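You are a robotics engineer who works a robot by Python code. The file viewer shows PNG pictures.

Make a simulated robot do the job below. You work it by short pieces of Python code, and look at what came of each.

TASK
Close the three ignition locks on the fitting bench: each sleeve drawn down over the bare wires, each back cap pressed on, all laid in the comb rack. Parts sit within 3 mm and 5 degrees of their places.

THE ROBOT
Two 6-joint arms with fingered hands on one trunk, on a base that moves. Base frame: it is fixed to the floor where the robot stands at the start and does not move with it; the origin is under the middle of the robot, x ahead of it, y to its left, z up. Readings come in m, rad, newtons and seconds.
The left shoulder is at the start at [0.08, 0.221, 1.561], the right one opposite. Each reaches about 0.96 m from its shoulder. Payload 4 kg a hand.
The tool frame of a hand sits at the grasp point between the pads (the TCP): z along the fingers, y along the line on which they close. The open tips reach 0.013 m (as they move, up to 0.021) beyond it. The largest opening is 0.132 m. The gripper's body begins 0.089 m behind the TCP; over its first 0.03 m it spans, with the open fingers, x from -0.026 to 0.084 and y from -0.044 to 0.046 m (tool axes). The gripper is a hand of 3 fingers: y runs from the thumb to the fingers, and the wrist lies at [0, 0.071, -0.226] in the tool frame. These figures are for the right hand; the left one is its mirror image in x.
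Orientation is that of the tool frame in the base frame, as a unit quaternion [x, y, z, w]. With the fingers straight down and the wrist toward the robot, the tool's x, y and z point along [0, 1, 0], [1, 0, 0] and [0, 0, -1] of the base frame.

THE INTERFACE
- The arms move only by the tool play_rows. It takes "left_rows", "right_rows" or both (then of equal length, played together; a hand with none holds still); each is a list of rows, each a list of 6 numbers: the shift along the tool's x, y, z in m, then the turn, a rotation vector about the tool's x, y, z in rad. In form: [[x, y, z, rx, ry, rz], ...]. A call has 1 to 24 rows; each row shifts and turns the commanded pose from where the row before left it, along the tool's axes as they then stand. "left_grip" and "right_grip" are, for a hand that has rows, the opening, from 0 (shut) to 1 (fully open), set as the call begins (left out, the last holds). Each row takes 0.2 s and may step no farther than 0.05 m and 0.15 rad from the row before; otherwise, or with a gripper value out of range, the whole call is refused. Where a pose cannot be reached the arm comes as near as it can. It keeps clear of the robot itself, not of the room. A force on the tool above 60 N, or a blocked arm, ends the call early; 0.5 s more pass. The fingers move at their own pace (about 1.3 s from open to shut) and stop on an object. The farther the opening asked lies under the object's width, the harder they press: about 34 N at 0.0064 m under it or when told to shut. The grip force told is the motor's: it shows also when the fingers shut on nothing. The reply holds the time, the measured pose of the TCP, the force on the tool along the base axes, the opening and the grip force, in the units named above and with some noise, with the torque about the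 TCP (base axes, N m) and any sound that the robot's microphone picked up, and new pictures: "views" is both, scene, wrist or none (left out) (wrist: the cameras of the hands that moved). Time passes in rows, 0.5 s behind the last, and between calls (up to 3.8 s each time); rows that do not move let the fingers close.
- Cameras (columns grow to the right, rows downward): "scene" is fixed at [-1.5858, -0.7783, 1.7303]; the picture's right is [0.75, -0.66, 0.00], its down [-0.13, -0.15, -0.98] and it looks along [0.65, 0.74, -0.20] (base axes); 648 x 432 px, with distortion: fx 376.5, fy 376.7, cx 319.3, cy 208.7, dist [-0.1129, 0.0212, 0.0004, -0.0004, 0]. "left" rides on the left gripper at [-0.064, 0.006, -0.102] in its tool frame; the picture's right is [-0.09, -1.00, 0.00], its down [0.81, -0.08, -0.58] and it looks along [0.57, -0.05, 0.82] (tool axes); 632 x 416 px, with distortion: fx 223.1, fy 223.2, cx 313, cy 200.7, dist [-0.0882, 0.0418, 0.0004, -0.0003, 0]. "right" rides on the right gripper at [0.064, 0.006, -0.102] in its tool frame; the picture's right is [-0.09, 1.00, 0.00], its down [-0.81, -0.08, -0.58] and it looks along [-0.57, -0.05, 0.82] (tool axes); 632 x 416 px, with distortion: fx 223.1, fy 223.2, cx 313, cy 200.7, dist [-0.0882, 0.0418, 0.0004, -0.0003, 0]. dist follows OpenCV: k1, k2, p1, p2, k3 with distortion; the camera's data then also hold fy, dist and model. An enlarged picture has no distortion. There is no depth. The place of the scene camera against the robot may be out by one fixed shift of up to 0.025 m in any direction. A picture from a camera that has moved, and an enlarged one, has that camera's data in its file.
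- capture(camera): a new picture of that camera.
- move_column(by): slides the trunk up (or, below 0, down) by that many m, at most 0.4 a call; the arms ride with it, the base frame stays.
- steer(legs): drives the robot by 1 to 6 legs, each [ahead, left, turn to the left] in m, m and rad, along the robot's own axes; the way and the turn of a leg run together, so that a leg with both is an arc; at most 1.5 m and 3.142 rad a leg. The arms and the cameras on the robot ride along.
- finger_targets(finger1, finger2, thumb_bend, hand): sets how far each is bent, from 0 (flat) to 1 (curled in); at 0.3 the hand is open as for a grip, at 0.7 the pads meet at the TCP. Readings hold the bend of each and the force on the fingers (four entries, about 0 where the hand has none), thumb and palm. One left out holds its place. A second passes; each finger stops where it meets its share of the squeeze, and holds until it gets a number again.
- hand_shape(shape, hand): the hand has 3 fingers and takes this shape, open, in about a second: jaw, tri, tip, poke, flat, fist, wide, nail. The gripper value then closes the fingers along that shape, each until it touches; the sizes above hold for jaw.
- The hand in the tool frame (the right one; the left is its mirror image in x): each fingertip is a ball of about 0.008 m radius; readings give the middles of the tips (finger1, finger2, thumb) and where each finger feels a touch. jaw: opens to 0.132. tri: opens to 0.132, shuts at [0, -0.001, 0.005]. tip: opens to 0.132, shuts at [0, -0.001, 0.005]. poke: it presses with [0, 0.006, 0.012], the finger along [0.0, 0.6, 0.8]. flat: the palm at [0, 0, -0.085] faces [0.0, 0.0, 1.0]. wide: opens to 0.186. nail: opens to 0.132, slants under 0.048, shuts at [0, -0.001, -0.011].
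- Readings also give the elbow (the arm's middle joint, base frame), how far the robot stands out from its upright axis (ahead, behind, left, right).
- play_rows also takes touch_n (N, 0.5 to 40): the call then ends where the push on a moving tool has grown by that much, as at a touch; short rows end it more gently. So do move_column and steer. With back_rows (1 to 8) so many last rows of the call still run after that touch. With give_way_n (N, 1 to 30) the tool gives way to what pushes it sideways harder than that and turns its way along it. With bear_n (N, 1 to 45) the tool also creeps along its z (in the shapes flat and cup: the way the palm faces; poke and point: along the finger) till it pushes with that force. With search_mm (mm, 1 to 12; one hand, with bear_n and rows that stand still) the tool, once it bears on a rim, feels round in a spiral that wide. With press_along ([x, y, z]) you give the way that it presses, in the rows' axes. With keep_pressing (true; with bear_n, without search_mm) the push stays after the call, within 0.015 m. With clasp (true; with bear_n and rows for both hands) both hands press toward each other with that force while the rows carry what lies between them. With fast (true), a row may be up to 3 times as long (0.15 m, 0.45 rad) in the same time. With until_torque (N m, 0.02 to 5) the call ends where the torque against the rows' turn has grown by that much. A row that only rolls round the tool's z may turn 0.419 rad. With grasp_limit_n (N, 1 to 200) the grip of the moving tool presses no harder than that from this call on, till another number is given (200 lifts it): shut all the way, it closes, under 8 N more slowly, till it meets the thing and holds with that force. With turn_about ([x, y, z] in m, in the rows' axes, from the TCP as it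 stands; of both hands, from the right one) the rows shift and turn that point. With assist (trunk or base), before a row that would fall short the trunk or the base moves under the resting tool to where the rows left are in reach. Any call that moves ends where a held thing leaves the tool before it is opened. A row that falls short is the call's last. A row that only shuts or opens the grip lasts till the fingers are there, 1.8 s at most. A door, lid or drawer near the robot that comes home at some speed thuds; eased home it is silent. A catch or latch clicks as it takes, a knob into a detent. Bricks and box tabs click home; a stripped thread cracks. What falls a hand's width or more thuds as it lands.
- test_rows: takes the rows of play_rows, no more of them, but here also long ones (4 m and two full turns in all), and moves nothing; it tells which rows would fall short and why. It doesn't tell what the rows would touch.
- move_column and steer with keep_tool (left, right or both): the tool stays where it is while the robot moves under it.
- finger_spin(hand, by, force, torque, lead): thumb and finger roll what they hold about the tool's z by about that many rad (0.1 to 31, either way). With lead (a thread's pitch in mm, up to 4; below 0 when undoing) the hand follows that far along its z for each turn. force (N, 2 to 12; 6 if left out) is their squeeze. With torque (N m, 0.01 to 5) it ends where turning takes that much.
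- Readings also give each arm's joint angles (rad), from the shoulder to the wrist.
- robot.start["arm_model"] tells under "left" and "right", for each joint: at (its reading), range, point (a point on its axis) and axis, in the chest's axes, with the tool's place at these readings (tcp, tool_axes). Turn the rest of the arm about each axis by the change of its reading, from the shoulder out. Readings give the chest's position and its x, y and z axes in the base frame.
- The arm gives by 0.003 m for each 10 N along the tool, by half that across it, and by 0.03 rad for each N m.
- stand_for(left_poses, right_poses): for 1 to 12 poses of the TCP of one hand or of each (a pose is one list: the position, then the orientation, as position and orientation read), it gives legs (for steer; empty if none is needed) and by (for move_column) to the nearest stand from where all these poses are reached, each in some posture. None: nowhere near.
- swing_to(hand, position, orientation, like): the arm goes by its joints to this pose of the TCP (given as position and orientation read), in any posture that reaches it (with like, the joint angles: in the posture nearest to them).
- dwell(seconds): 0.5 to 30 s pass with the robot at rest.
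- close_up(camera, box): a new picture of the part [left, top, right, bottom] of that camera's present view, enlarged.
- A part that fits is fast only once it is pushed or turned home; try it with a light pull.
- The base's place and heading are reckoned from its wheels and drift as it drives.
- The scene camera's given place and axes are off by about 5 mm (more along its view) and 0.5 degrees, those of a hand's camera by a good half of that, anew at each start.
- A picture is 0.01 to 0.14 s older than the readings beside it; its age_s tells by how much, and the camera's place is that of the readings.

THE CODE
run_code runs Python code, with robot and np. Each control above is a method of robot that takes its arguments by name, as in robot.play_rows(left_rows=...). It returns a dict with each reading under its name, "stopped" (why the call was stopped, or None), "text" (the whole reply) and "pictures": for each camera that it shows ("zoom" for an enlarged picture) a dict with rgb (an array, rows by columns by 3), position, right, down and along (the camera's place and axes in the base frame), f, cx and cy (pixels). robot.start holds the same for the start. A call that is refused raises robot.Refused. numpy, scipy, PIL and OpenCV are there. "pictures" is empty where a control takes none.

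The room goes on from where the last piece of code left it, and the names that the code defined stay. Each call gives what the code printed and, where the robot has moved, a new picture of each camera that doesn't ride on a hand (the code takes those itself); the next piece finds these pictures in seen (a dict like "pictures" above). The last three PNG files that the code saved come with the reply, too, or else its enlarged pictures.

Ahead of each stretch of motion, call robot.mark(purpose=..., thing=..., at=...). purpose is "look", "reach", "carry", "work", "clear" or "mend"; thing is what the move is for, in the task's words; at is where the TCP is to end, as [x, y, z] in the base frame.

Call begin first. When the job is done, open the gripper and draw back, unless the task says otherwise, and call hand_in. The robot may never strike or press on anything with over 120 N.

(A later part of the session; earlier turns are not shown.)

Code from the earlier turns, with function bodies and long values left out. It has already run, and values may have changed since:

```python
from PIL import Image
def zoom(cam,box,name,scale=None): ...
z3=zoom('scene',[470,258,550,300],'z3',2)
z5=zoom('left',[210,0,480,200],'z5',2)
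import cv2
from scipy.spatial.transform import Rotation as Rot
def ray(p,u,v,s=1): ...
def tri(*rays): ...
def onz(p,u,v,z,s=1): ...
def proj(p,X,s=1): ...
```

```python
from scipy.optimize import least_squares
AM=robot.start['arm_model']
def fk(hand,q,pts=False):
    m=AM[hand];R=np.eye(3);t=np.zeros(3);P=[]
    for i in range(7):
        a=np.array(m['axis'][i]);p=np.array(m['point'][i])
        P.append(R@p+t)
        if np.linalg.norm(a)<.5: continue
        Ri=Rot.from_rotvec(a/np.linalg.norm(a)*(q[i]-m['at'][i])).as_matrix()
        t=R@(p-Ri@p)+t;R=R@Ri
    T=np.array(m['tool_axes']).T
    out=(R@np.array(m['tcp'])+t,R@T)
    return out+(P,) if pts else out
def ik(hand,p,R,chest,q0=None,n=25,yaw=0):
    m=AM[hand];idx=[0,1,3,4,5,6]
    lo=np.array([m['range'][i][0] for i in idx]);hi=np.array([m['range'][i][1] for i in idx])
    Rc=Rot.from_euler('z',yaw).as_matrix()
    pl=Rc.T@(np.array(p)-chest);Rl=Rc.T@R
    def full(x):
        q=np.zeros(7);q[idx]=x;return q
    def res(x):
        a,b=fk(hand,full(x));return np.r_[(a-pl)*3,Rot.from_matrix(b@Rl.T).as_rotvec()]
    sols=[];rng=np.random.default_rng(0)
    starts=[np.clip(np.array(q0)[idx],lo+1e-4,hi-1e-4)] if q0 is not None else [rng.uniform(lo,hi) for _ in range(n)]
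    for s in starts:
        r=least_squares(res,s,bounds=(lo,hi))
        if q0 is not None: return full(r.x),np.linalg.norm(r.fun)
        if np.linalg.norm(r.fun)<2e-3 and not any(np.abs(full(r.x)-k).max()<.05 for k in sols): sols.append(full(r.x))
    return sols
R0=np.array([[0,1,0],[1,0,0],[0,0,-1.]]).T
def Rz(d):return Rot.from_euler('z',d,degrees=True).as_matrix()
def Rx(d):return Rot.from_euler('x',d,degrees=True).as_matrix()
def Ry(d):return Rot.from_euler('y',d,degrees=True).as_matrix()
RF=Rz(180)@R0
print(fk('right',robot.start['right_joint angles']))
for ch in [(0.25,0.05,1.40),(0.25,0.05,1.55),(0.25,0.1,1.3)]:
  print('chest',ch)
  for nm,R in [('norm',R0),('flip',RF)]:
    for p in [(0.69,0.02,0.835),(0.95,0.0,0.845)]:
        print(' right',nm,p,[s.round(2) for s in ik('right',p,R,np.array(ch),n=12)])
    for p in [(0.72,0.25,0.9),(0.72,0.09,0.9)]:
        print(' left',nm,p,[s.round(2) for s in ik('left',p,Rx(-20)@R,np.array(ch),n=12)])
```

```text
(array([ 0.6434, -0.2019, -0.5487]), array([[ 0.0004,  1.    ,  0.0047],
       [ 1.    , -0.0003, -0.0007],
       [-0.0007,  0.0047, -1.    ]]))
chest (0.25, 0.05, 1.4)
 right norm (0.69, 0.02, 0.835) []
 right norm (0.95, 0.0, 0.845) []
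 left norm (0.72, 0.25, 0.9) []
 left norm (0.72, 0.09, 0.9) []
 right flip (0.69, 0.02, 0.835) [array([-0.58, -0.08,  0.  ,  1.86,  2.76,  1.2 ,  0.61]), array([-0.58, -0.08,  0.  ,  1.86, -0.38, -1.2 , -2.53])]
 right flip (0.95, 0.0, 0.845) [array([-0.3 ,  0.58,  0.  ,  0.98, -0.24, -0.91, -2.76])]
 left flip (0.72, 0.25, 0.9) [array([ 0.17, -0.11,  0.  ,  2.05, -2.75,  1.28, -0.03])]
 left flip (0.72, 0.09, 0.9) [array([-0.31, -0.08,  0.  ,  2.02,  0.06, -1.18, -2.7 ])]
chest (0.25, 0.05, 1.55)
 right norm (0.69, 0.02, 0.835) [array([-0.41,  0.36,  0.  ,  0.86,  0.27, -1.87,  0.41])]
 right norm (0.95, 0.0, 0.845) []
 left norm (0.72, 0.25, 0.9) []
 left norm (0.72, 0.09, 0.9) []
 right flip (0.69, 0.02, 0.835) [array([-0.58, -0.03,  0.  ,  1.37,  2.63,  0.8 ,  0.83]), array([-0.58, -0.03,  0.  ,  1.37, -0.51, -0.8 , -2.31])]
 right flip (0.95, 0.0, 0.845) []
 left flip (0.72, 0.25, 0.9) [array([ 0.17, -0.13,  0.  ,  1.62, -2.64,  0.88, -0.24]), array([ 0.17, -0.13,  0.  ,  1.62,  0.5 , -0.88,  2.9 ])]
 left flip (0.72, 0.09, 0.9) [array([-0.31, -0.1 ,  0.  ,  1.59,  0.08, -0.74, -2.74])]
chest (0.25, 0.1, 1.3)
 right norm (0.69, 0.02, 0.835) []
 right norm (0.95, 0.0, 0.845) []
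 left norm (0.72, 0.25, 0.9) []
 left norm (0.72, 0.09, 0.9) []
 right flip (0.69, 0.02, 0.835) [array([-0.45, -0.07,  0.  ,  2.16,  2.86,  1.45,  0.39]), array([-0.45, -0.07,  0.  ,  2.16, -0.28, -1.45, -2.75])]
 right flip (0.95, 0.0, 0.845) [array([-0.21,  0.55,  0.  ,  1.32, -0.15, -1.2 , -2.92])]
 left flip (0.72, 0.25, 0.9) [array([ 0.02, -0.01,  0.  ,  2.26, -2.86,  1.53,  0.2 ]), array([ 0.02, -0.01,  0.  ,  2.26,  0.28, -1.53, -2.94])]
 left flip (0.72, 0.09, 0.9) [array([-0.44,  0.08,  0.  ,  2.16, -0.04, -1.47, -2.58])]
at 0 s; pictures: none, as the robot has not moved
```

```python
from scipy.spatial.transform import Slerp
S={'r':robot.start}
def pose(h,r=None):
    r=r or S['r']
    return np.array(r[h+'_position'],float),Rot.from_quat(r[h+'_orientation']).as_matrix()
def to_rows(p0,R0_,poses):
    rows=[];p,R=np.array(p0),R0_
    for p1,R1 in poses:
        rows.append([float(v) for v in np.r_[R.T@(np.array(p1)-p),Rot.from_matrix(R.T@R1).as_rotvec()]]);p,R=np.array(p1),R1
    return rows
def ease(n):
    t=np.arange(1,n+1)/n
    return 0.6*t+0.4*(0.5-0.5*np.cos(np.pi*t))
def line(p0,Ra,p1,Rb,n,e=True):
    rv=Rot.from_matrix(Rb@Ra.T).as_rotvec()
    return [(np.array(p0)+(np.array(p1)-p0)*t,Rot.from_rotvec(rv*t).as_matrix()@Ra) for t in (ease(n) if e else np.arange(1,n+1)/n)]
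def RL(phi,theta,psi=0): return Ry(-phi)@Rx(-theta)@Rz(psi)@R0
print(RL(29,0),pose('left')[1])
ch=np.array([0.25,0.05,1.40])
for phi,th in [(45,0),(45,15),(60,0),(60,15),(45,60)]:
    for p in [(0.78,0.22,0.91),(0.78,0.08,0.91)]:
        q,e=ik('left',p,RL(phi,th),ch,q0=robot.start['left_joint angles']);print(phi,th,p,q.round(2),round(e,4))
p0,Ra=pose('right');ch0=np.array(robot.start['chest position'])
tgt=np.array([0.74-0.25,0.0-0.05,0.97+0.16])
for sg in (1,-1):
    q=robot.start['right_joint angles'];print('dir',sg)
    for t in np.linspace(0,1,7)[1:]:
        q,e=ik('right',p0+(tgt-p0)*t,Rz(sg*180*t)@Ra,ch0,q0=q);print(q.round(2),round(e,4))
for u,v in [(1078,0),(915,365),(735,760)]: print('edge',onz(robot.start['pictures'].get('left') or robot.capture(camera='left')['pictures']['left'],u,v,0.818,2))
```

```text
[[ 0.      0.8746  0.4848]
 [ 1.      0.      0.    ]
 [ 0.      0.4848 -0.8746]] [[-0.0003  0.8781  0.4784]
 [ 1.     -0.0003  0.0014]
 [ 0.0014  0.4784 -0.8781]]
45 0 (0.78, 0.22, 0.91) [-0.15 -0.05  0.    2.01 -0.01 -1.88  0.14] 0.0
45 0 (0.78, 0.08, 0.91) [-0.5   0.07  0.    1.88 -0.04 -1.87  0.49] 0.0
45 15 (0.78, 0.22, 0.91) [ 0.02 -0.05  0.    1.99  0.21 -1.87 -0.13] 0.0
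45 15 (0.78, 0.08, 0.91) [-0.36  0.01  0.    1.93  0.17 -1.8   0.23] 0.0
60 0 (0.78, 0.22, 0.91) [-0.17 -0.21  0.    2.06 -0.06 -1.51  0.16] 0.0
60 0 (0.78, 0.08, 0.91) [-0.57 -0.07  0.    1.92 -0.18 -1.56  0.55] 0.0
60 15 (0.78, 0.22, 0.91) [ 0.03 -0.2   0.    2.04  0.21 -1.52 -0.21] 0.0
60 15 (0.78, 0.08, 0.91) [-0.41 -0.13  0.    1.97  0.05 -1.46  0.21] 0.0
45 60 (0.78, 0.22, 0.91) [ 0.32  0.17  0.    1.48  0.7  -2.01 -0.87] 0.0407
45 60 (0.78, 0.08, 0.91) [ 0.01  0.12  0.    1.58  0.76 -1.86 -0.59] 0.0
dir 1
[-0.13  0.9   0.    0.42 -0.27 -2.01 -0.42] 0.0809
[-0.22  0.6   0.    0.99 -0.56 -2.01 -1.  ] 0.1281
[-0.33  0.4   0.    1.47 -0.74 -2.01 -1.52] 0.002
[-0.4   0.27  0.    1.71 -0.72 -1.82 -1.93] 0.0
[-0.45  0.17  0.    1.92 -0.56 -1.64 -2.34] 0.0
[-0.47  0.1   0.    2.07 -0.3  -1.53 -2.76] 0.0
dir -1
[-0.02  0.83  0.    0.56  0.38 -2.01  0.6 ] 0.0805
[-0.02  0.49  0.    1.25  0.68 -2.01  1.29] 0.0244
[-0.05  0.32  0.    1.58  0.72 -1.79  1.83] 0.0
[-0.14  0.19  0.    1.83  0.53 -1.55  2.35] 0.0
[-0.29  0.1   0.    2.    0.15 -1.42  2.94] 0.0
[-0.17  0.02  0.    2.12  0.11 -1.41  3.  ] 0.4281
edge [0.6409 0.1082 0.818 ]
edge [0.6273 0.2802 0.818 ]
edge [0.5799 0.9556 0.818 ]
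at 0 s; pictures: none, as the robot has not moved
```

```python
def show(r,hands=('left','right')):
    S['r']=r
    print('t',r.get('clock'),'stopped:',r['stopped'])
    for h in hands:
        print(' ',h,np.array(r[h+'_position']),'F',r[h+'_wrist_force'],'T',r[h+'_torque'],'gap',r[h+'_finger_gap'],'grip',r[h+'_grip_force'],'q',r[h+'_joint angles'])
    keys=set(robot.start.keys())
    extra=[l for l in r['text'].split('\n') if l.split(':')[0] not in keys]
    if extra: print('  |',' | '.join(extra))
p0,Ra=pose('right');n=24
PR=[]
for t in np.arange(1,n+1)/n:
    s=0.5-0.5*np.cos(np.pi*t)
    phi=18*np.sin(np.pi*min(1,t/0.7)**0.7)
    PR.append((p0+(np.array([0.49,-0.04,1.13])-p0)*s,Ry(-phi)@Rz(180*t)@R0))
rr=to_rows(p0,Ra,PR)
pl,Rl=pose('left')
PL=line(pl,Rl,[0.49,0.24,1.15],RL(50,10),n)
lr=to_rows(pl,Rl,PL)
print(max(np.linalg.norm(r[3:]) for r in rr))
q=robot.start['right_joint angles']
for p,R in PR:
    q,e=ik('right',p,R,ch0,q0=q);print(q.round(2),round(e,4))
print(robot.test_rows(left_rows=lr,right_rows=rr)['text'])
```

```text
0.18836842084997488
[-0.05  0.76  0.    0.67 -0.06 -2.01 -0.09] 0.0336
[-0.07  0.65  0.    0.87 -0.15 -2.01 -0.21] 0.0393
[-0.09  0.57  0.    1.03 -0.24 -2.01 -0.33] 0.0316
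[-0.12  0.51  0.    1.15 -0.32 -2.01 -0.44] 0.0189
[-0.15  0.46  0.    1.24 -0.4  -2.01 -0.56] 0.0055
[-0.18  0.43  0.    1.31 -0.47 -2.   -0.67] 0.0
[-0.21  0.39  0.    1.37 -0.54 -1.98 -0.79] 0.0
[-0.24  0.37  0.    1.42 -0.6  -1.97 -0.91] 0.0
[-0.27  0.34  0.    1.48 -0.66 -1.96 -1.03] 0.0
[-0.3   0.32  0.    1.53 -0.7  -1.94 -1.15] 0.0
[-0.34  0.3   0.    1.57 -0.74 -1.93 -1.27] 0.0
[-0.37  0.29  0.    1.62 -0.76 -1.92 -1.4 ] 0.0
[-0.39  0.28  0.    1.66 -0.78 -1.9  -1.53] 0.0
[-0.42  0.27  0.    1.7  -0.78 -1.88 -1.65] 0.0
[-0.44  0.26  0.    1.74 -0.77 -1.87 -1.78] 0.0
[-0.46  0.25  0.    1.77 -0.74 -1.85 -1.9 ] 0.0
[-0.48  0.24  0.    1.81 -0.71 -1.83 -2.02] 0.0
[-0.5   0.22  0.    1.86 -0.68 -1.79 -2.11] 0.0
[-0.51  0.2   0.    1.91 -0.64 -1.75 -2.21] 0.0
[-0.52  0.18  0.    1.95 -0.59 -1.7  -2.31] 0.0
[-0.52  0.16  0.    1.98 -0.54 -1.66 -2.41] 0.0
[-0.52  0.14  0.    2.01 -0.47 -1.62 -2.51] 0.0
[-0.51  0.13  0.    2.04 -0.39 -1.57 -2.62] 0.0
[-0.49  0.11  0.    2.05 -0.31 -1.54 -2.74] 0.0
left hand would fall short: row 14, 15, 16, 17, 18, 19, 20, 21, 22, 23, 24 (row 14: joint 5 at its end (1 is at the shoulder); short by 0.016 m and 0.017 rad; no clear posture reaches the last pose from here; it does with the base 0.1 m ahead and 0.0 to the left; it does with the tool turned by [0.175, 0.0, 0.192] rad about the base axes; with assist the robot looks for a place from which the rows are in reach)
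right hand would fall short: row 1, 2, 3, 4, 5, 6, 7, 8, 9, 10, 11, 12, 13, 14, 15, 16, 17, 18, 19, 20, 21, 22, 23, 24 (row 1: joint 5 at its end (1 is at the shoulder); short by 0.002 m and 0.175 rad; another posture of the arm reaches the last pose; with assist the robot looks for a place from which the rows are in reach)
left fingertips at the last pose, as now bent (base frame): [[0.539, 0.227, 1.206], [0.542, 0.25, 1.203], [0.444, 0.238, 1.091]]
right fingertips at the last pose, as now bent (base frame): [[0.413, -0.052, 1.126], [0.413, -0.028, 1.126], [0.562, -0.04, 1.127]]
at 0 s; pictures: scene
```

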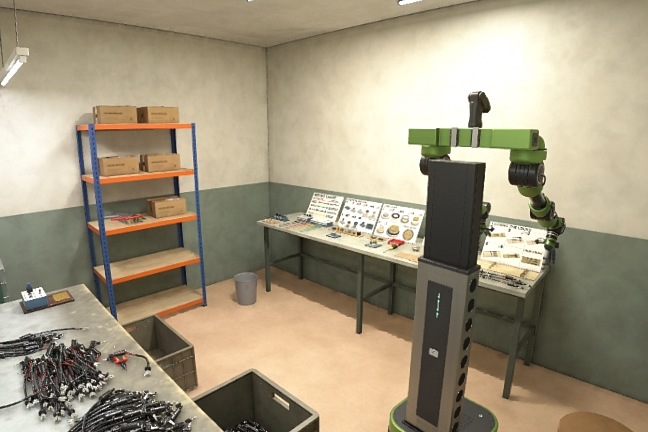

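```python
def quat(R): return [float(v) for v in Rot.from_matrix(R).as_quat()]
PL=line(pl,Rl,[0.50,0.24,1.15],RL(65,10),8)
lr=to_rows(pl,Rl,PL)
t=robot.test_rows(left_rows=lr)['text'];print(t)
if 'would fall short' not in t:
    robot.mark(purpose='reach',thing='ignition locks',at=[0.74,0.0,0.97])
    r=robot.swing_to(hand='right',position=[0.49,-0.04,1.13],orientation=quat(RF),like=[-0.49,0.11,0,2.05,-0.31,-1.54,-2.74]);show(r)
    robot.mark(purpose='reach',thing='sleeve',at=[0.75,0.28,0.99])
    r=robot.play_rows(left_rows=lr);show(r)
    print(r['stands out'],r['chest position'])
```

```text
every row is in reach
left fingertips at the last pose, as now bent (base frame): [[0.533, 0.227, 1.217], [0.537, 0.25, 1.215], [0.471, 0.239, 1.081]]
t 4.2 stopped: None
  left [0.7275 0.222  1.03  ] F [-0.3, 0.1, -0.1] T [-0.03, -0.02, 0.03] gap 0.1319 grip 0.1 q [0.0, 0.644, 0.0, 0.979, 0.0, -1.822, 0.0]
  right [ 0.4904 -0.0395  1.1294] F [0.2, 0.3, 0.4] T [0.01, -0.03, 0.01] gap 0.1318 grip 0.1 q [-0.492, 0.11, 0.0, 2.066, -0.309, -1.539, -2.742]
t 7.1 stopped: None
  left [0.498  0.2389 1.151 ] F [0.0, 0.5, -1.1] T [0.02, -0.03, 0.0] gap 0.1319 grip 0.0 q [0.227, -0.288, 0.0, 2.325, 0.223, -1.644, -0.307]
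  right [ 0.4902 -0.0396  1.1308] F [0.2, -0.6, 0.1] T [0.0, 0.0, 0.02] gap 0.1318 grip 0.0 q [-0.49, 0.112, 0.0, 2.065, -0.307, -1.539, -2.742]
  | left joints allow a turn about the tool's z of: [2.443, -2.443]
[0.576, 0.29, 0.329, 0.317] [0.0017, 0.0009, 1.5612]
at 7 s; pictures: scene
```

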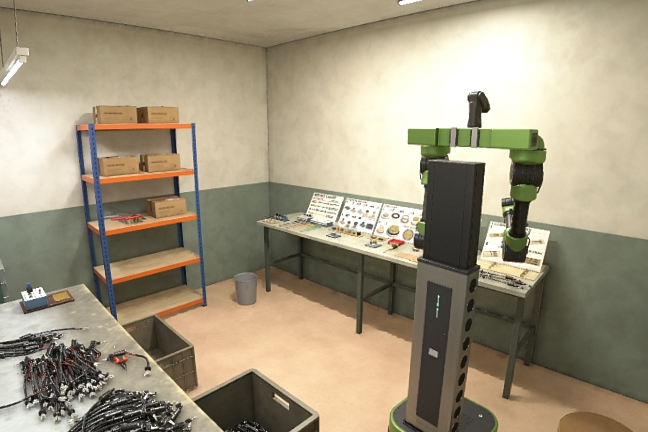

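```python
zb=zoom('scene',[505,230,552,262],'zb',2)
robot.mark(purpose='reach',thing='ignition locks',at=[0.74,0.0,1.13])
r=robot.steer(legs=[[0.25,0.035,0.0]]);show(r);print(r['robot x, y, heading'],r['chest position'],r['chest axes'])
def cap(cam,name=None,scale=2):
    p=robot.capture(camera=cam)['pictures'][cam]
    if name: Image.fromarray(p['rgb']).resize((p['rgb'].shape[1]*scale,p['rgb'].shape[0]*scale),Image.LANCZOS).save(name+'.png')
    return p
A_r=cap('right','right');A_l=cap('left','left')
```

```text
zb (436, 648, 3) {'position': array([-1.5858, -0.7783,  1.7303]), 'right': array([ 0.7523, -0.6588,  0.    ]), 'down': array([-0.131 , -0.1496, -0.98  ]), 'along': array([ 0.6456,  0.7373, -0.1989]), 'f': 4618.0, 'cx': -2344.9, 'cy': -257.9, 'age_s': 0.068}
t 9.9 stopped: None
  left [0.7408 0.2764 1.152 ] F [0.1, -0.2, -0.2] T [0.0, -0.03, -0.03] gap 0.1319 grip 0.1 q [0.227, -0.29, 0.0, 2.325, 0.223, -1.644, -0.307]
  right [ 0.7325 -0.0027  1.1301] F [-0.1, 0.1, -0.2] T [0.01, 0.0, -0.01] gap 0.1318 grip 0.0 q [-0.492, 0.11, 0.0, 2.066, -0.309, -1.541, -2.742]
[0.2433, 0.0377, 0.0] [0.2444, 0.0359, 1.5612] [[1.0, 0.0021, -0.0007], [-0.0021, 1.0, -0.0004], [0.0007, 0.0004, 1.0]]
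at 10 s; pictures: scene, zb.png, right.png, left.png
```

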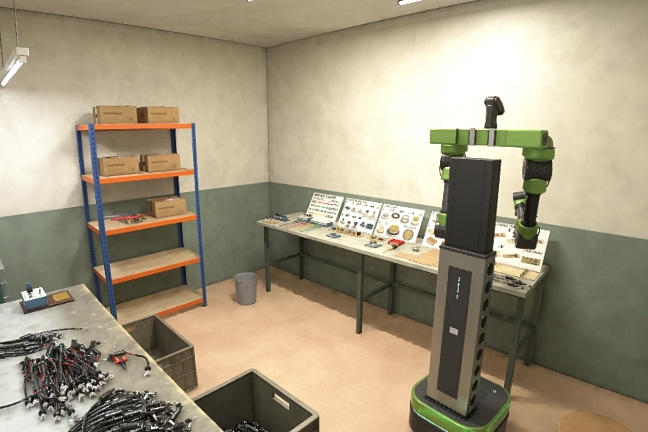

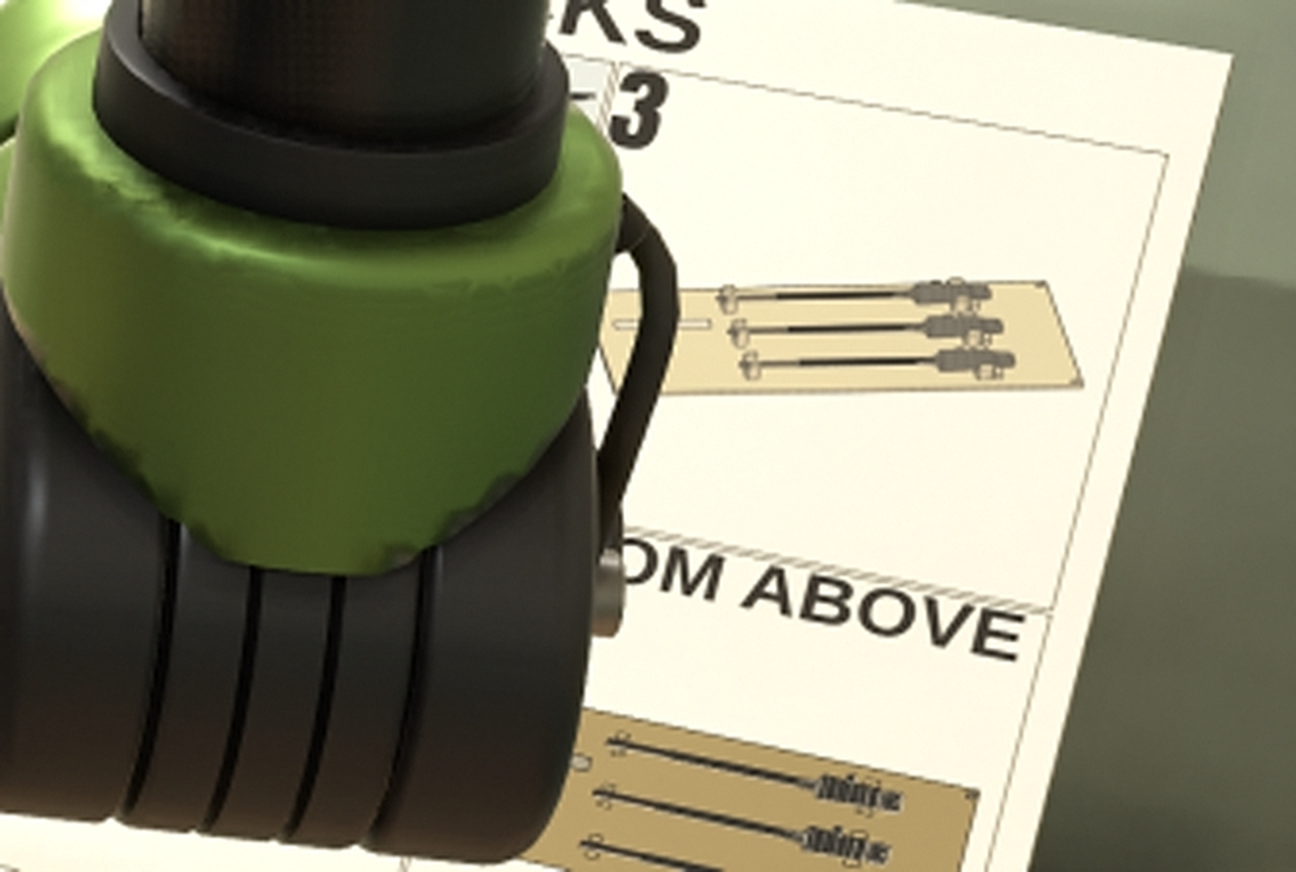

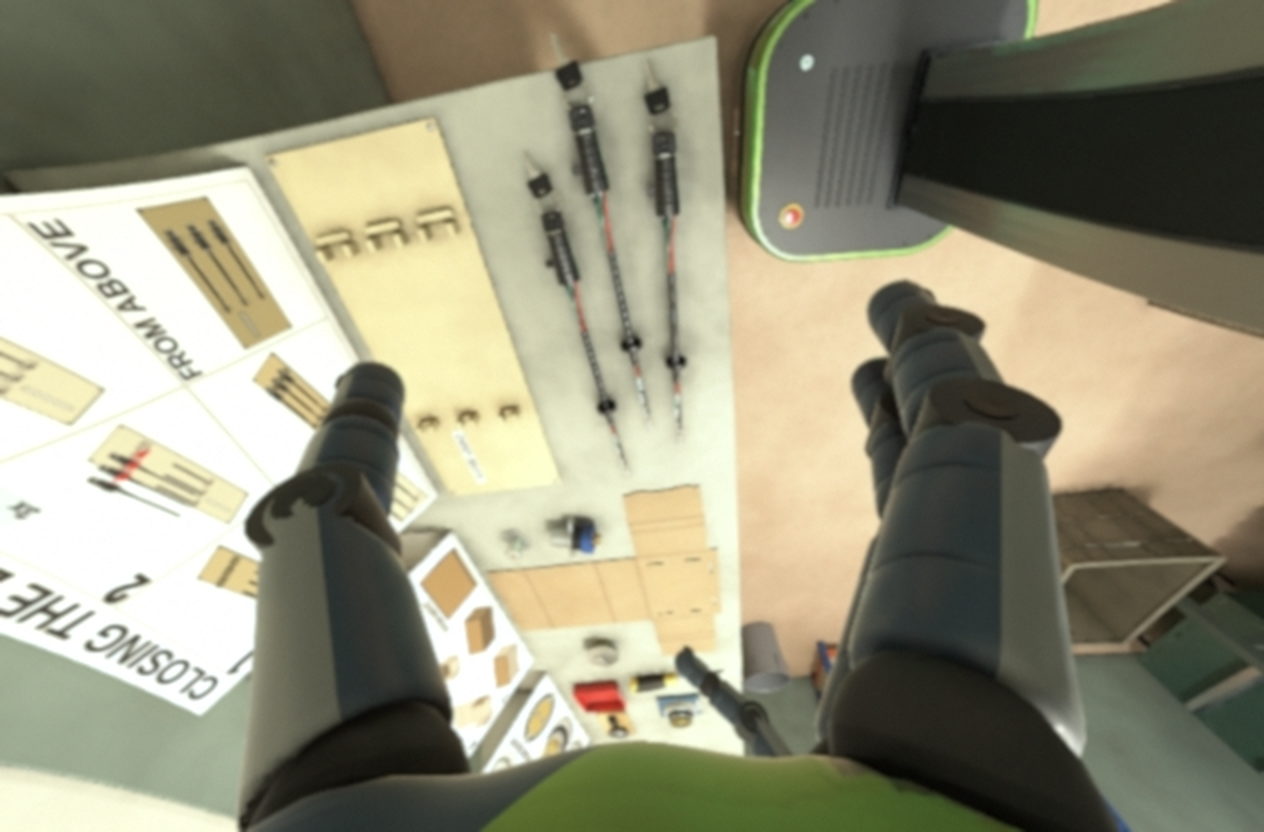

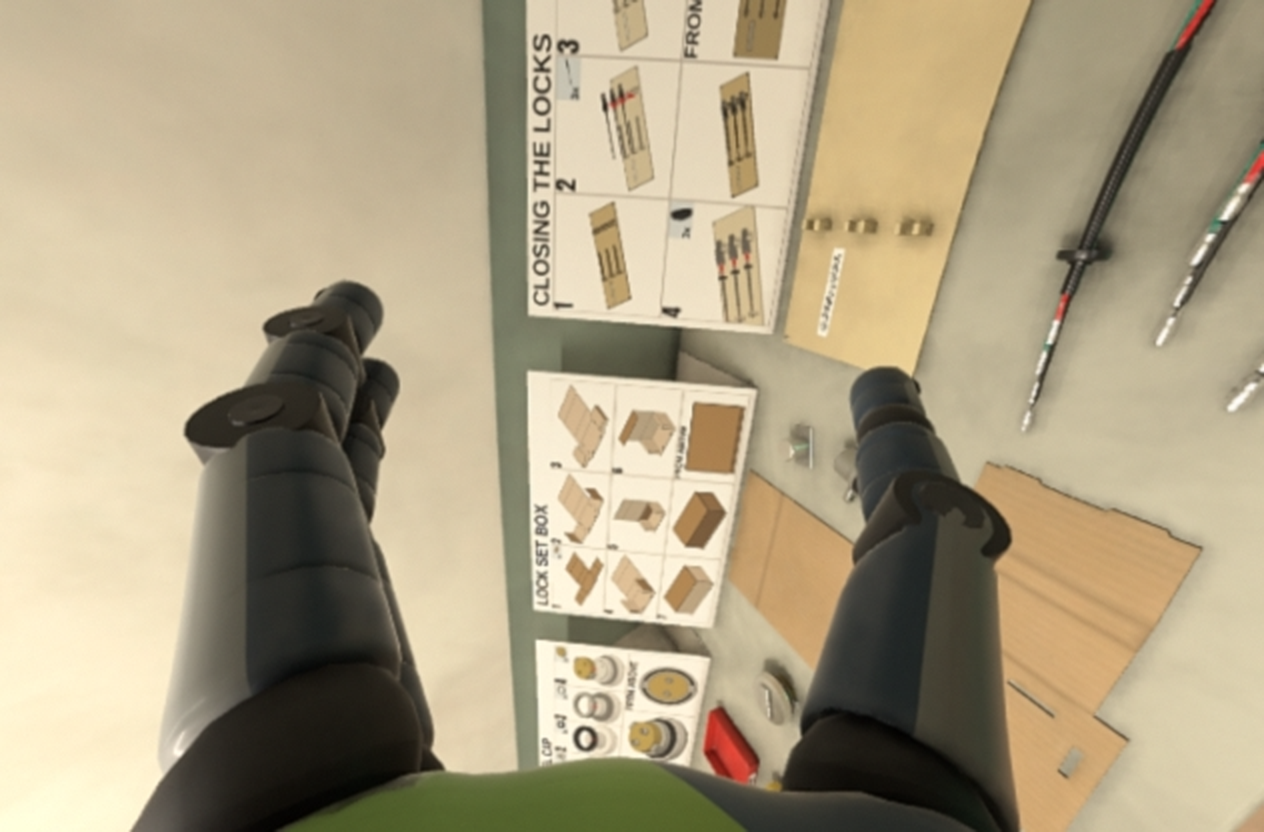

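```python
A1=zoom('right',[245,10,365,150],'A1',2)
A2=zoom('right',[130,50,250,140],'A2',2)
A3=zoom('right',[200,160,360,255],'A3',2)
A4=zoom('left',[385,70,495,190],'A4',2)
A5=zoom('left',[490,0,632,220],'A5',2)
A6=zoom('right',[255,50,350,115],'A6',2)
S['A']=S['r']
import os,time
for n in ['A1','A2','A3']: Image.open(n+'.png').save('o_'+n+'.png')
```

```text
A1 (415, 632, 3) {'position': array([ 0.7248, -0.067 ,  1.2311]), 'right': array([-0.9958,  0.0915, -0.0003]), 'down': array([0.0745, 0.8132, 0.5772]), 'along': array([ 0.0529,  0.5748, -0.8166]), 'f': 621.5, 'cx': 339.1, 'cy': 556.6, 'age_s': 0.037}
A2 (415, 632, 3) {'position': array([ 0.7248, -0.067 ,  1.2311]), 'right': array([-0.9958,  0.0915, -0.0003]), 'down': array([0.0745, 0.8132, 0.5772]), 'along': array([ 0.0529,  0.5748, -0.8166]), 'f': 960.8, 'cx': 866.2, 'cy': 679.8, 'age_s': 0.037}
A3 (415, 632, 3) {'position': array([ 0.7248, -0.067 ,  1.2311]), 'right': array([-0.9958,  0.0915, -0.0003]), 'down': array([0.0745, 0.8132, 0.5772]), 'along': array([ 0.0529,  0.5748, -0.8166]), 'f': 864.1, 'cx': 448.2, 'cy': 180.4, 'age_s': 0.037}
A4 (415, 632, 3) {'position': array([0.6427, 0.2304, 1.2041]), 'right': array([-0.4364, -0.0929, -0.8949]), 'down': array([-0.4213,  0.8999,  0.1121]), 'along': array([ 0.795 ,  0.426 , -0.4319]), 'f': 732.1, 'cx': -116.9, 'cy': 450.3, 'age_s': 0.016}
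A5 (415, 632, 3) {'position': array([0.6427, 0.2304, 1.2041]), 'right': array([-0.4364, -0.0929, -0.8949]), 'down': array([-0.4213,  0.8999,  0.1121]), 'along': array([ 0.795 ,  0.426 , -0.4319]), 'f': 405.1, 'cx': -48.5, 'cy': 378.5, 'age_s': 0.016}
A6 (415, 632, 3) {'position': array([ 0.7248, -0.067 ,  1.2311]), 'right': array([-0.9958,  0.0915, -0.0003]), 'down': array([0.0745, 0.8132, 0.5772]), 'along': array([ 0.0529,  0.5748, -0.8166]), 'f': 1329.0, 'cx': 380.7, 'cy': 931.9, 'age_s': 0.037}
at 10 s; pictures: o_A1.png, o_A2.png, o_A3.png
```

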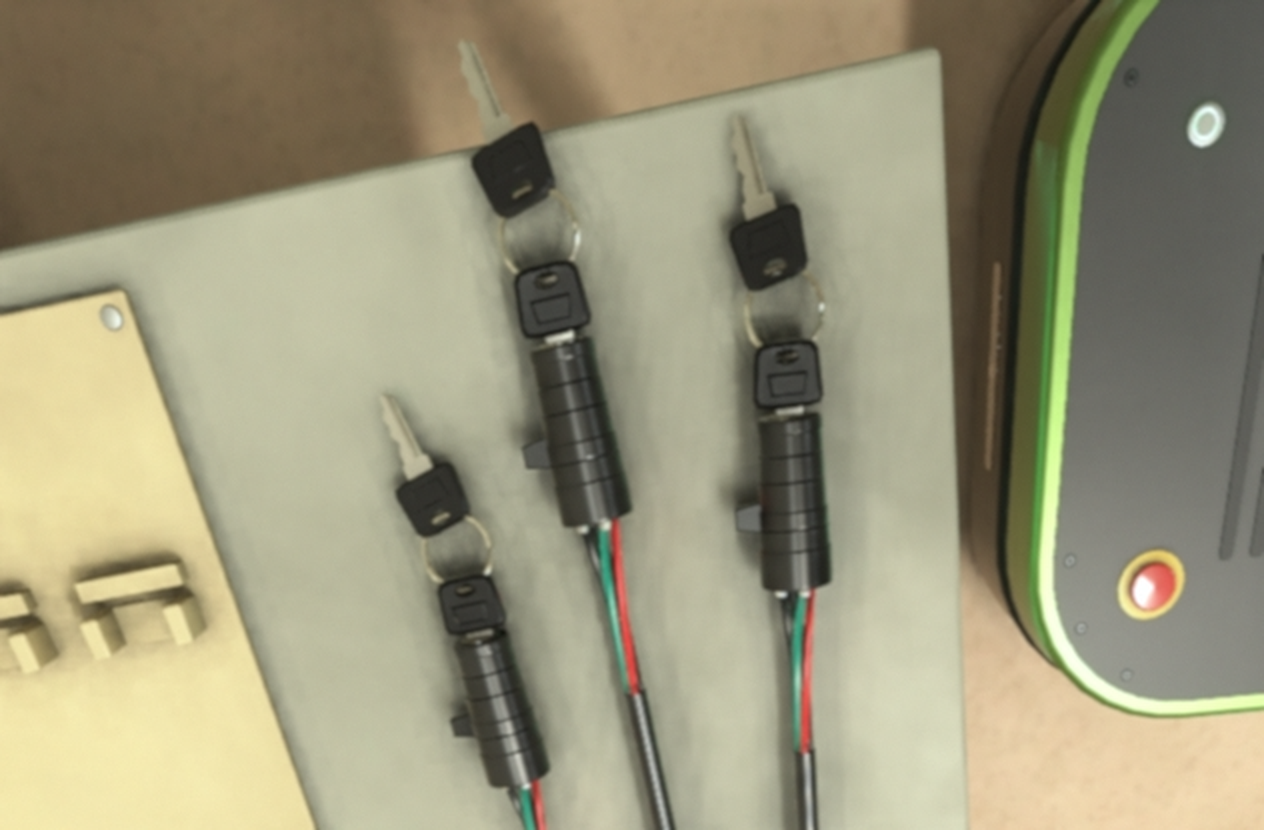

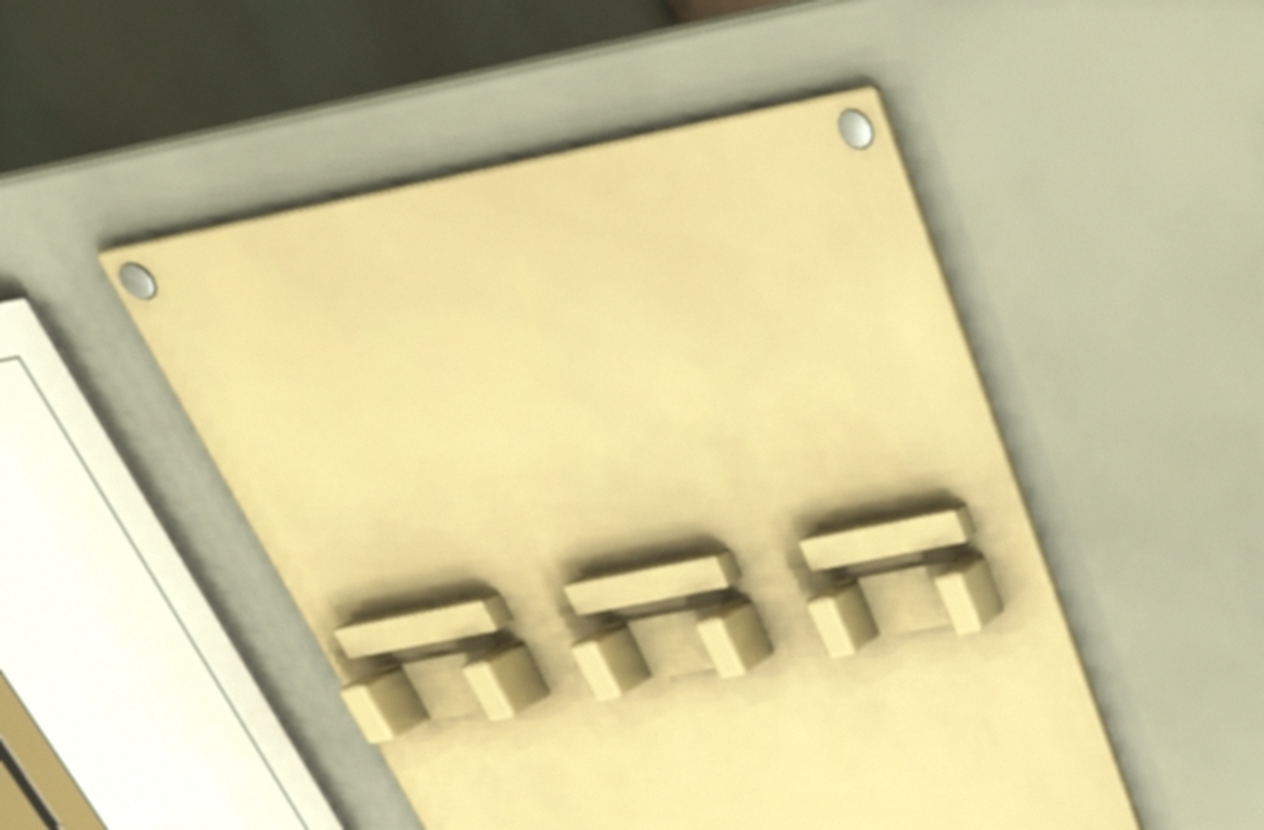

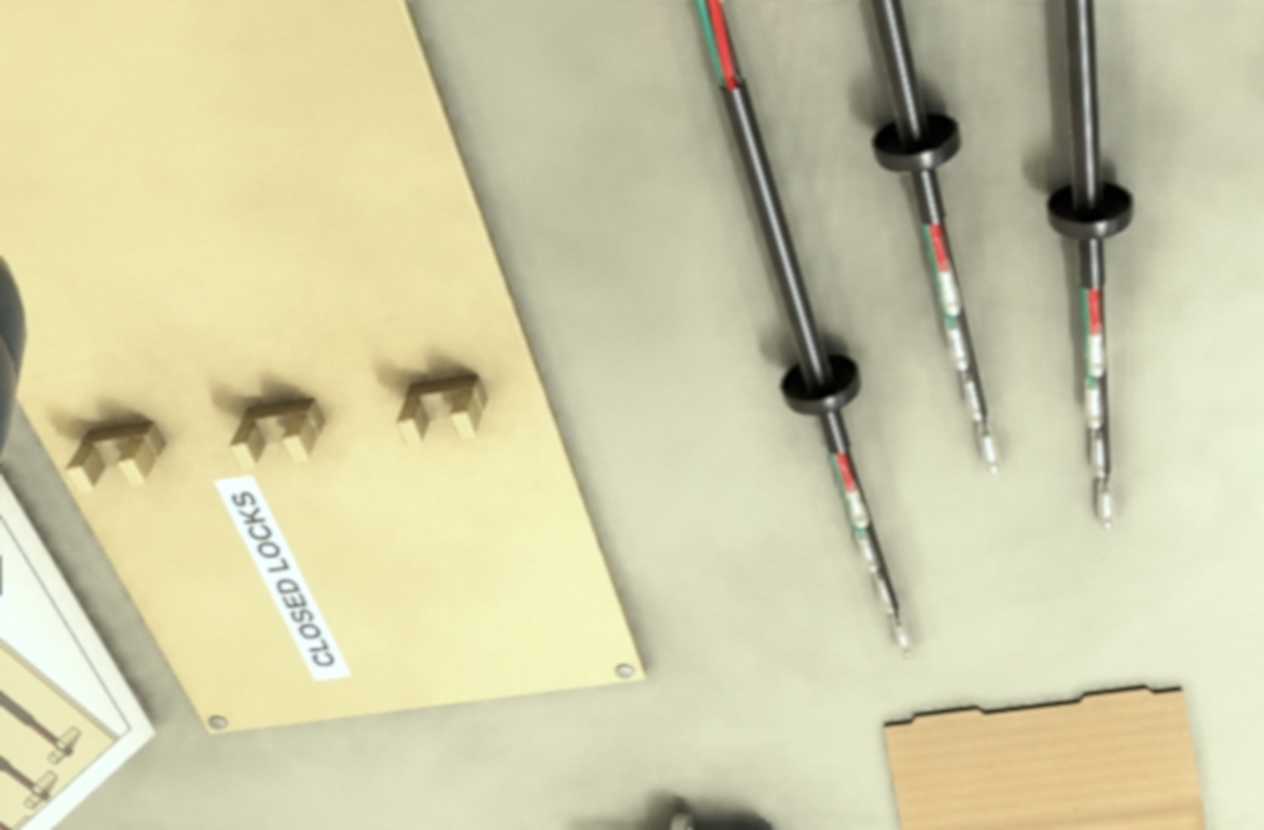

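```python
robot.mark(purpose='reach',thing='ignition locks',at=[0.733,0.0,0.97])
r=robot.move_column(by=-0.16);show(r);print(r['chest position'])
B_r=cap('right','right');B_l=cap('left','left')
```

```text
t 12.4 stopped: None
  left [0.7411 0.2764 0.9925] F [-0.2, 0.0, 0.2] T [0.03, -0.03, 0.01] gap 0.1319 grip 0.1 q [0.227, -0.286, 0.0, 2.327, 0.223, -1.646, -0.305]
  right [ 0.7324 -0.0029  0.9707] F [-0.2, 0.5, -0.3] T [-0.01, 0.01, 0.04] gap 0.1318 grip 0.1 q [-0.49, 0.112, 0.0, 2.068, -0.307, -1.541, -2.742]
[0.2452, 0.0361, 1.4011]
at 12 s; pictures: scene, right.png, left.png
```

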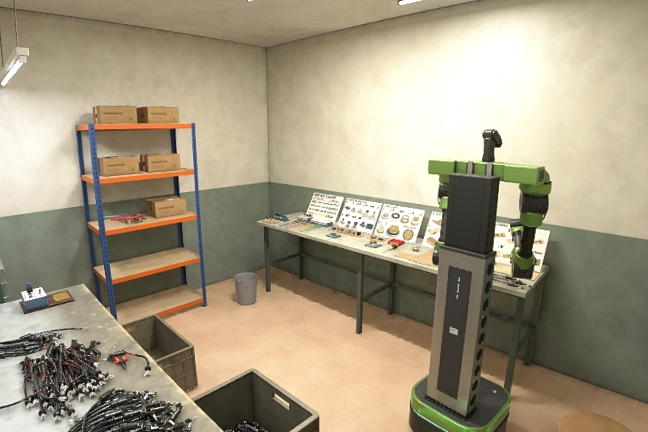

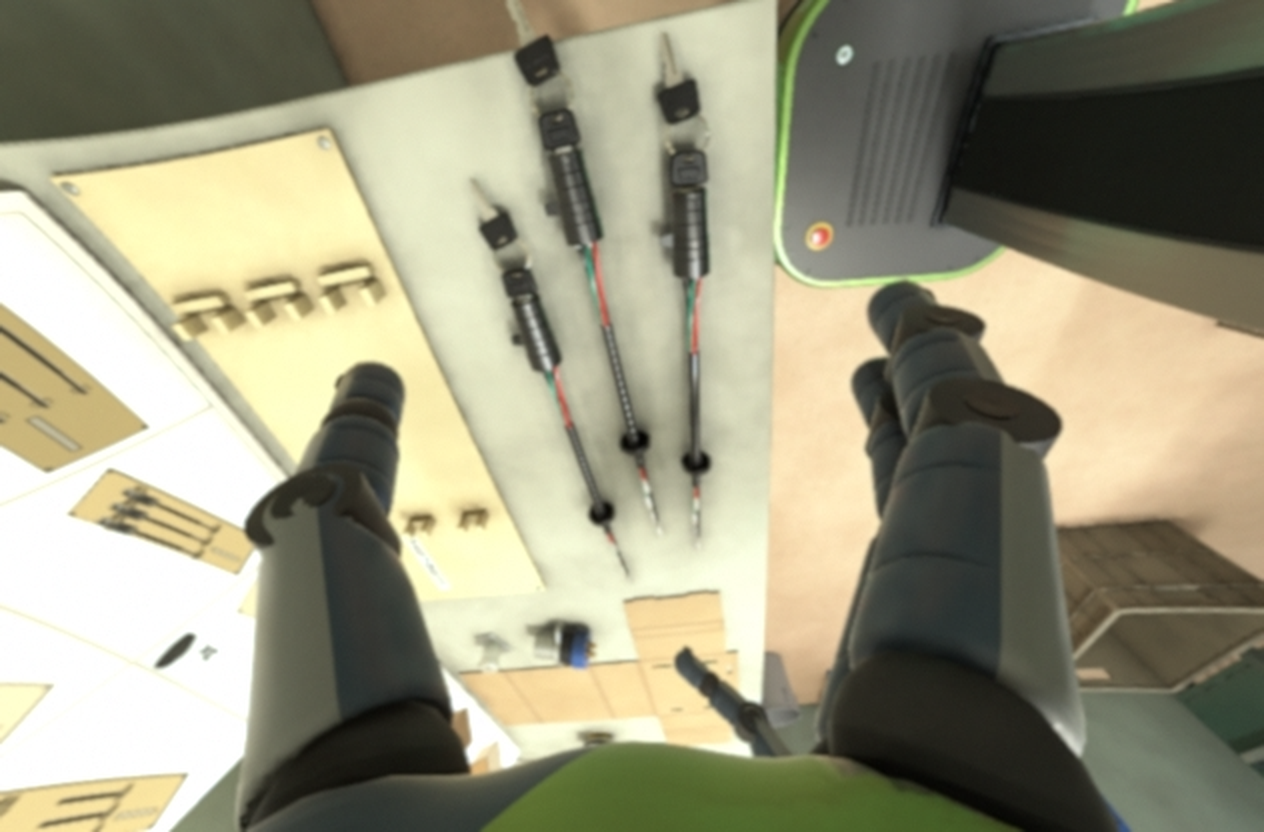

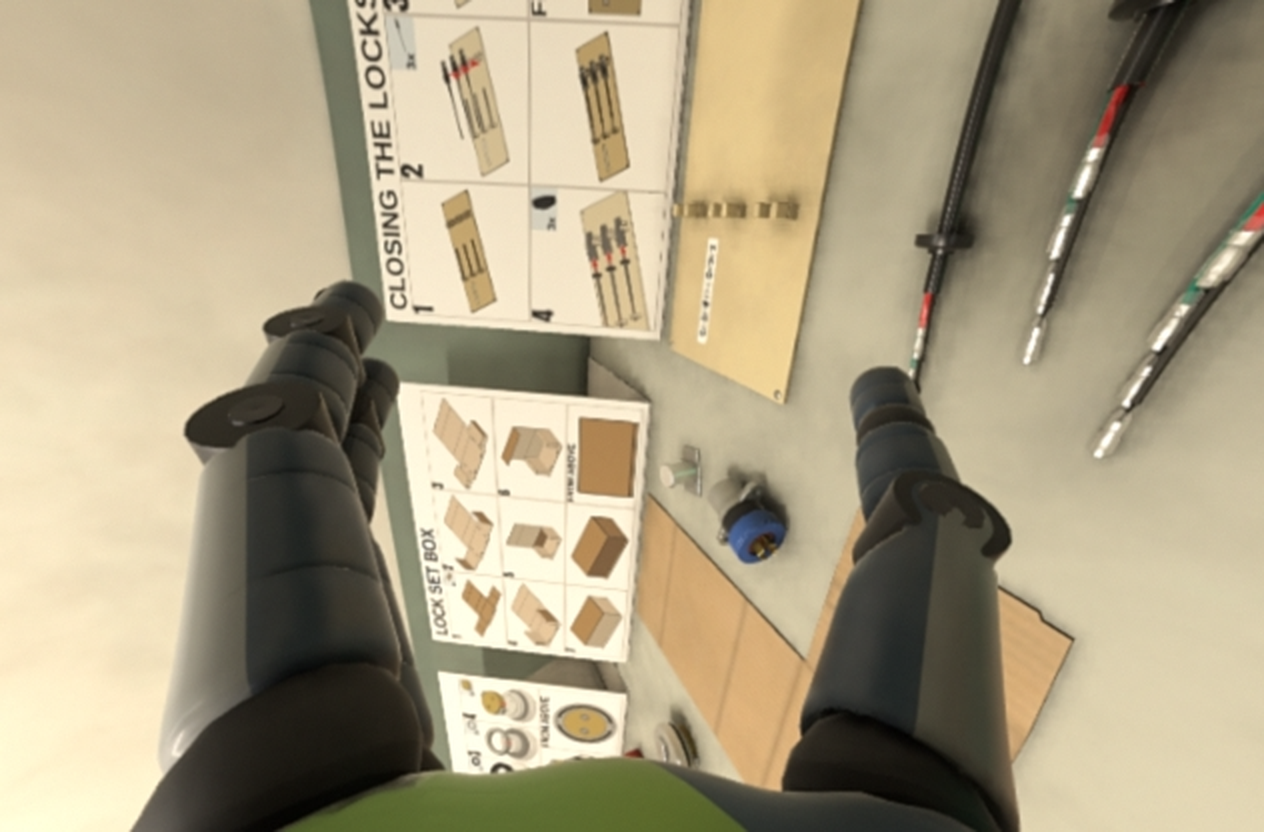

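```python
S['B']=S['r']
B1=zoom('right',[235,45,375,195],'B1',2)
B2=zoom('right',[20,55,205,180],'B2',2)
B3=zoom('right',[195,200,370,305],'B3',2)
```

```text
B1 (415, 632, 3) {'position': array([ 0.7259, -0.0666,  1.0728]), 'right': array([-0.9958,  0.0907, -0.0012]), 'down': array([0.0734, 0.8142, 0.5759]), 'along': array([ 0.0532,  0.5733, -0.8175]), 'f': 591.4, 'cx': 338.0, 'cy': 429.9, 'age_s': 0.028}
B2 (415, 632, 3) {'position': array([ 0.7259, -0.0666,  1.0728]), 'right': array([-0.9958,  0.0907, -0.0012]), 'down': array([0.0734, 0.8142, 0.5759]), 'along': array([ 0.0532,  0.5733, -0.8175]), 'f': 705.7, 'cx': 963.6, 'cy': 481.6, 'age_s': 0.028}
B3 (415, 632, 3) {'position': array([ 0.7259, -0.0666,  1.0728]), 'right': array([-0.9958,  0.0907, -0.0012]), 'down': array([0.0734, 0.8142, 0.5759]), 'along': array([ 0.0532,  0.5733, -0.8175]), 'f': 781.2, 'cx': 427.8, 'cy': 19.8, 'age_s': 0.028}
at 12 s; pictures: B1.png, B2.png, B3.png
```

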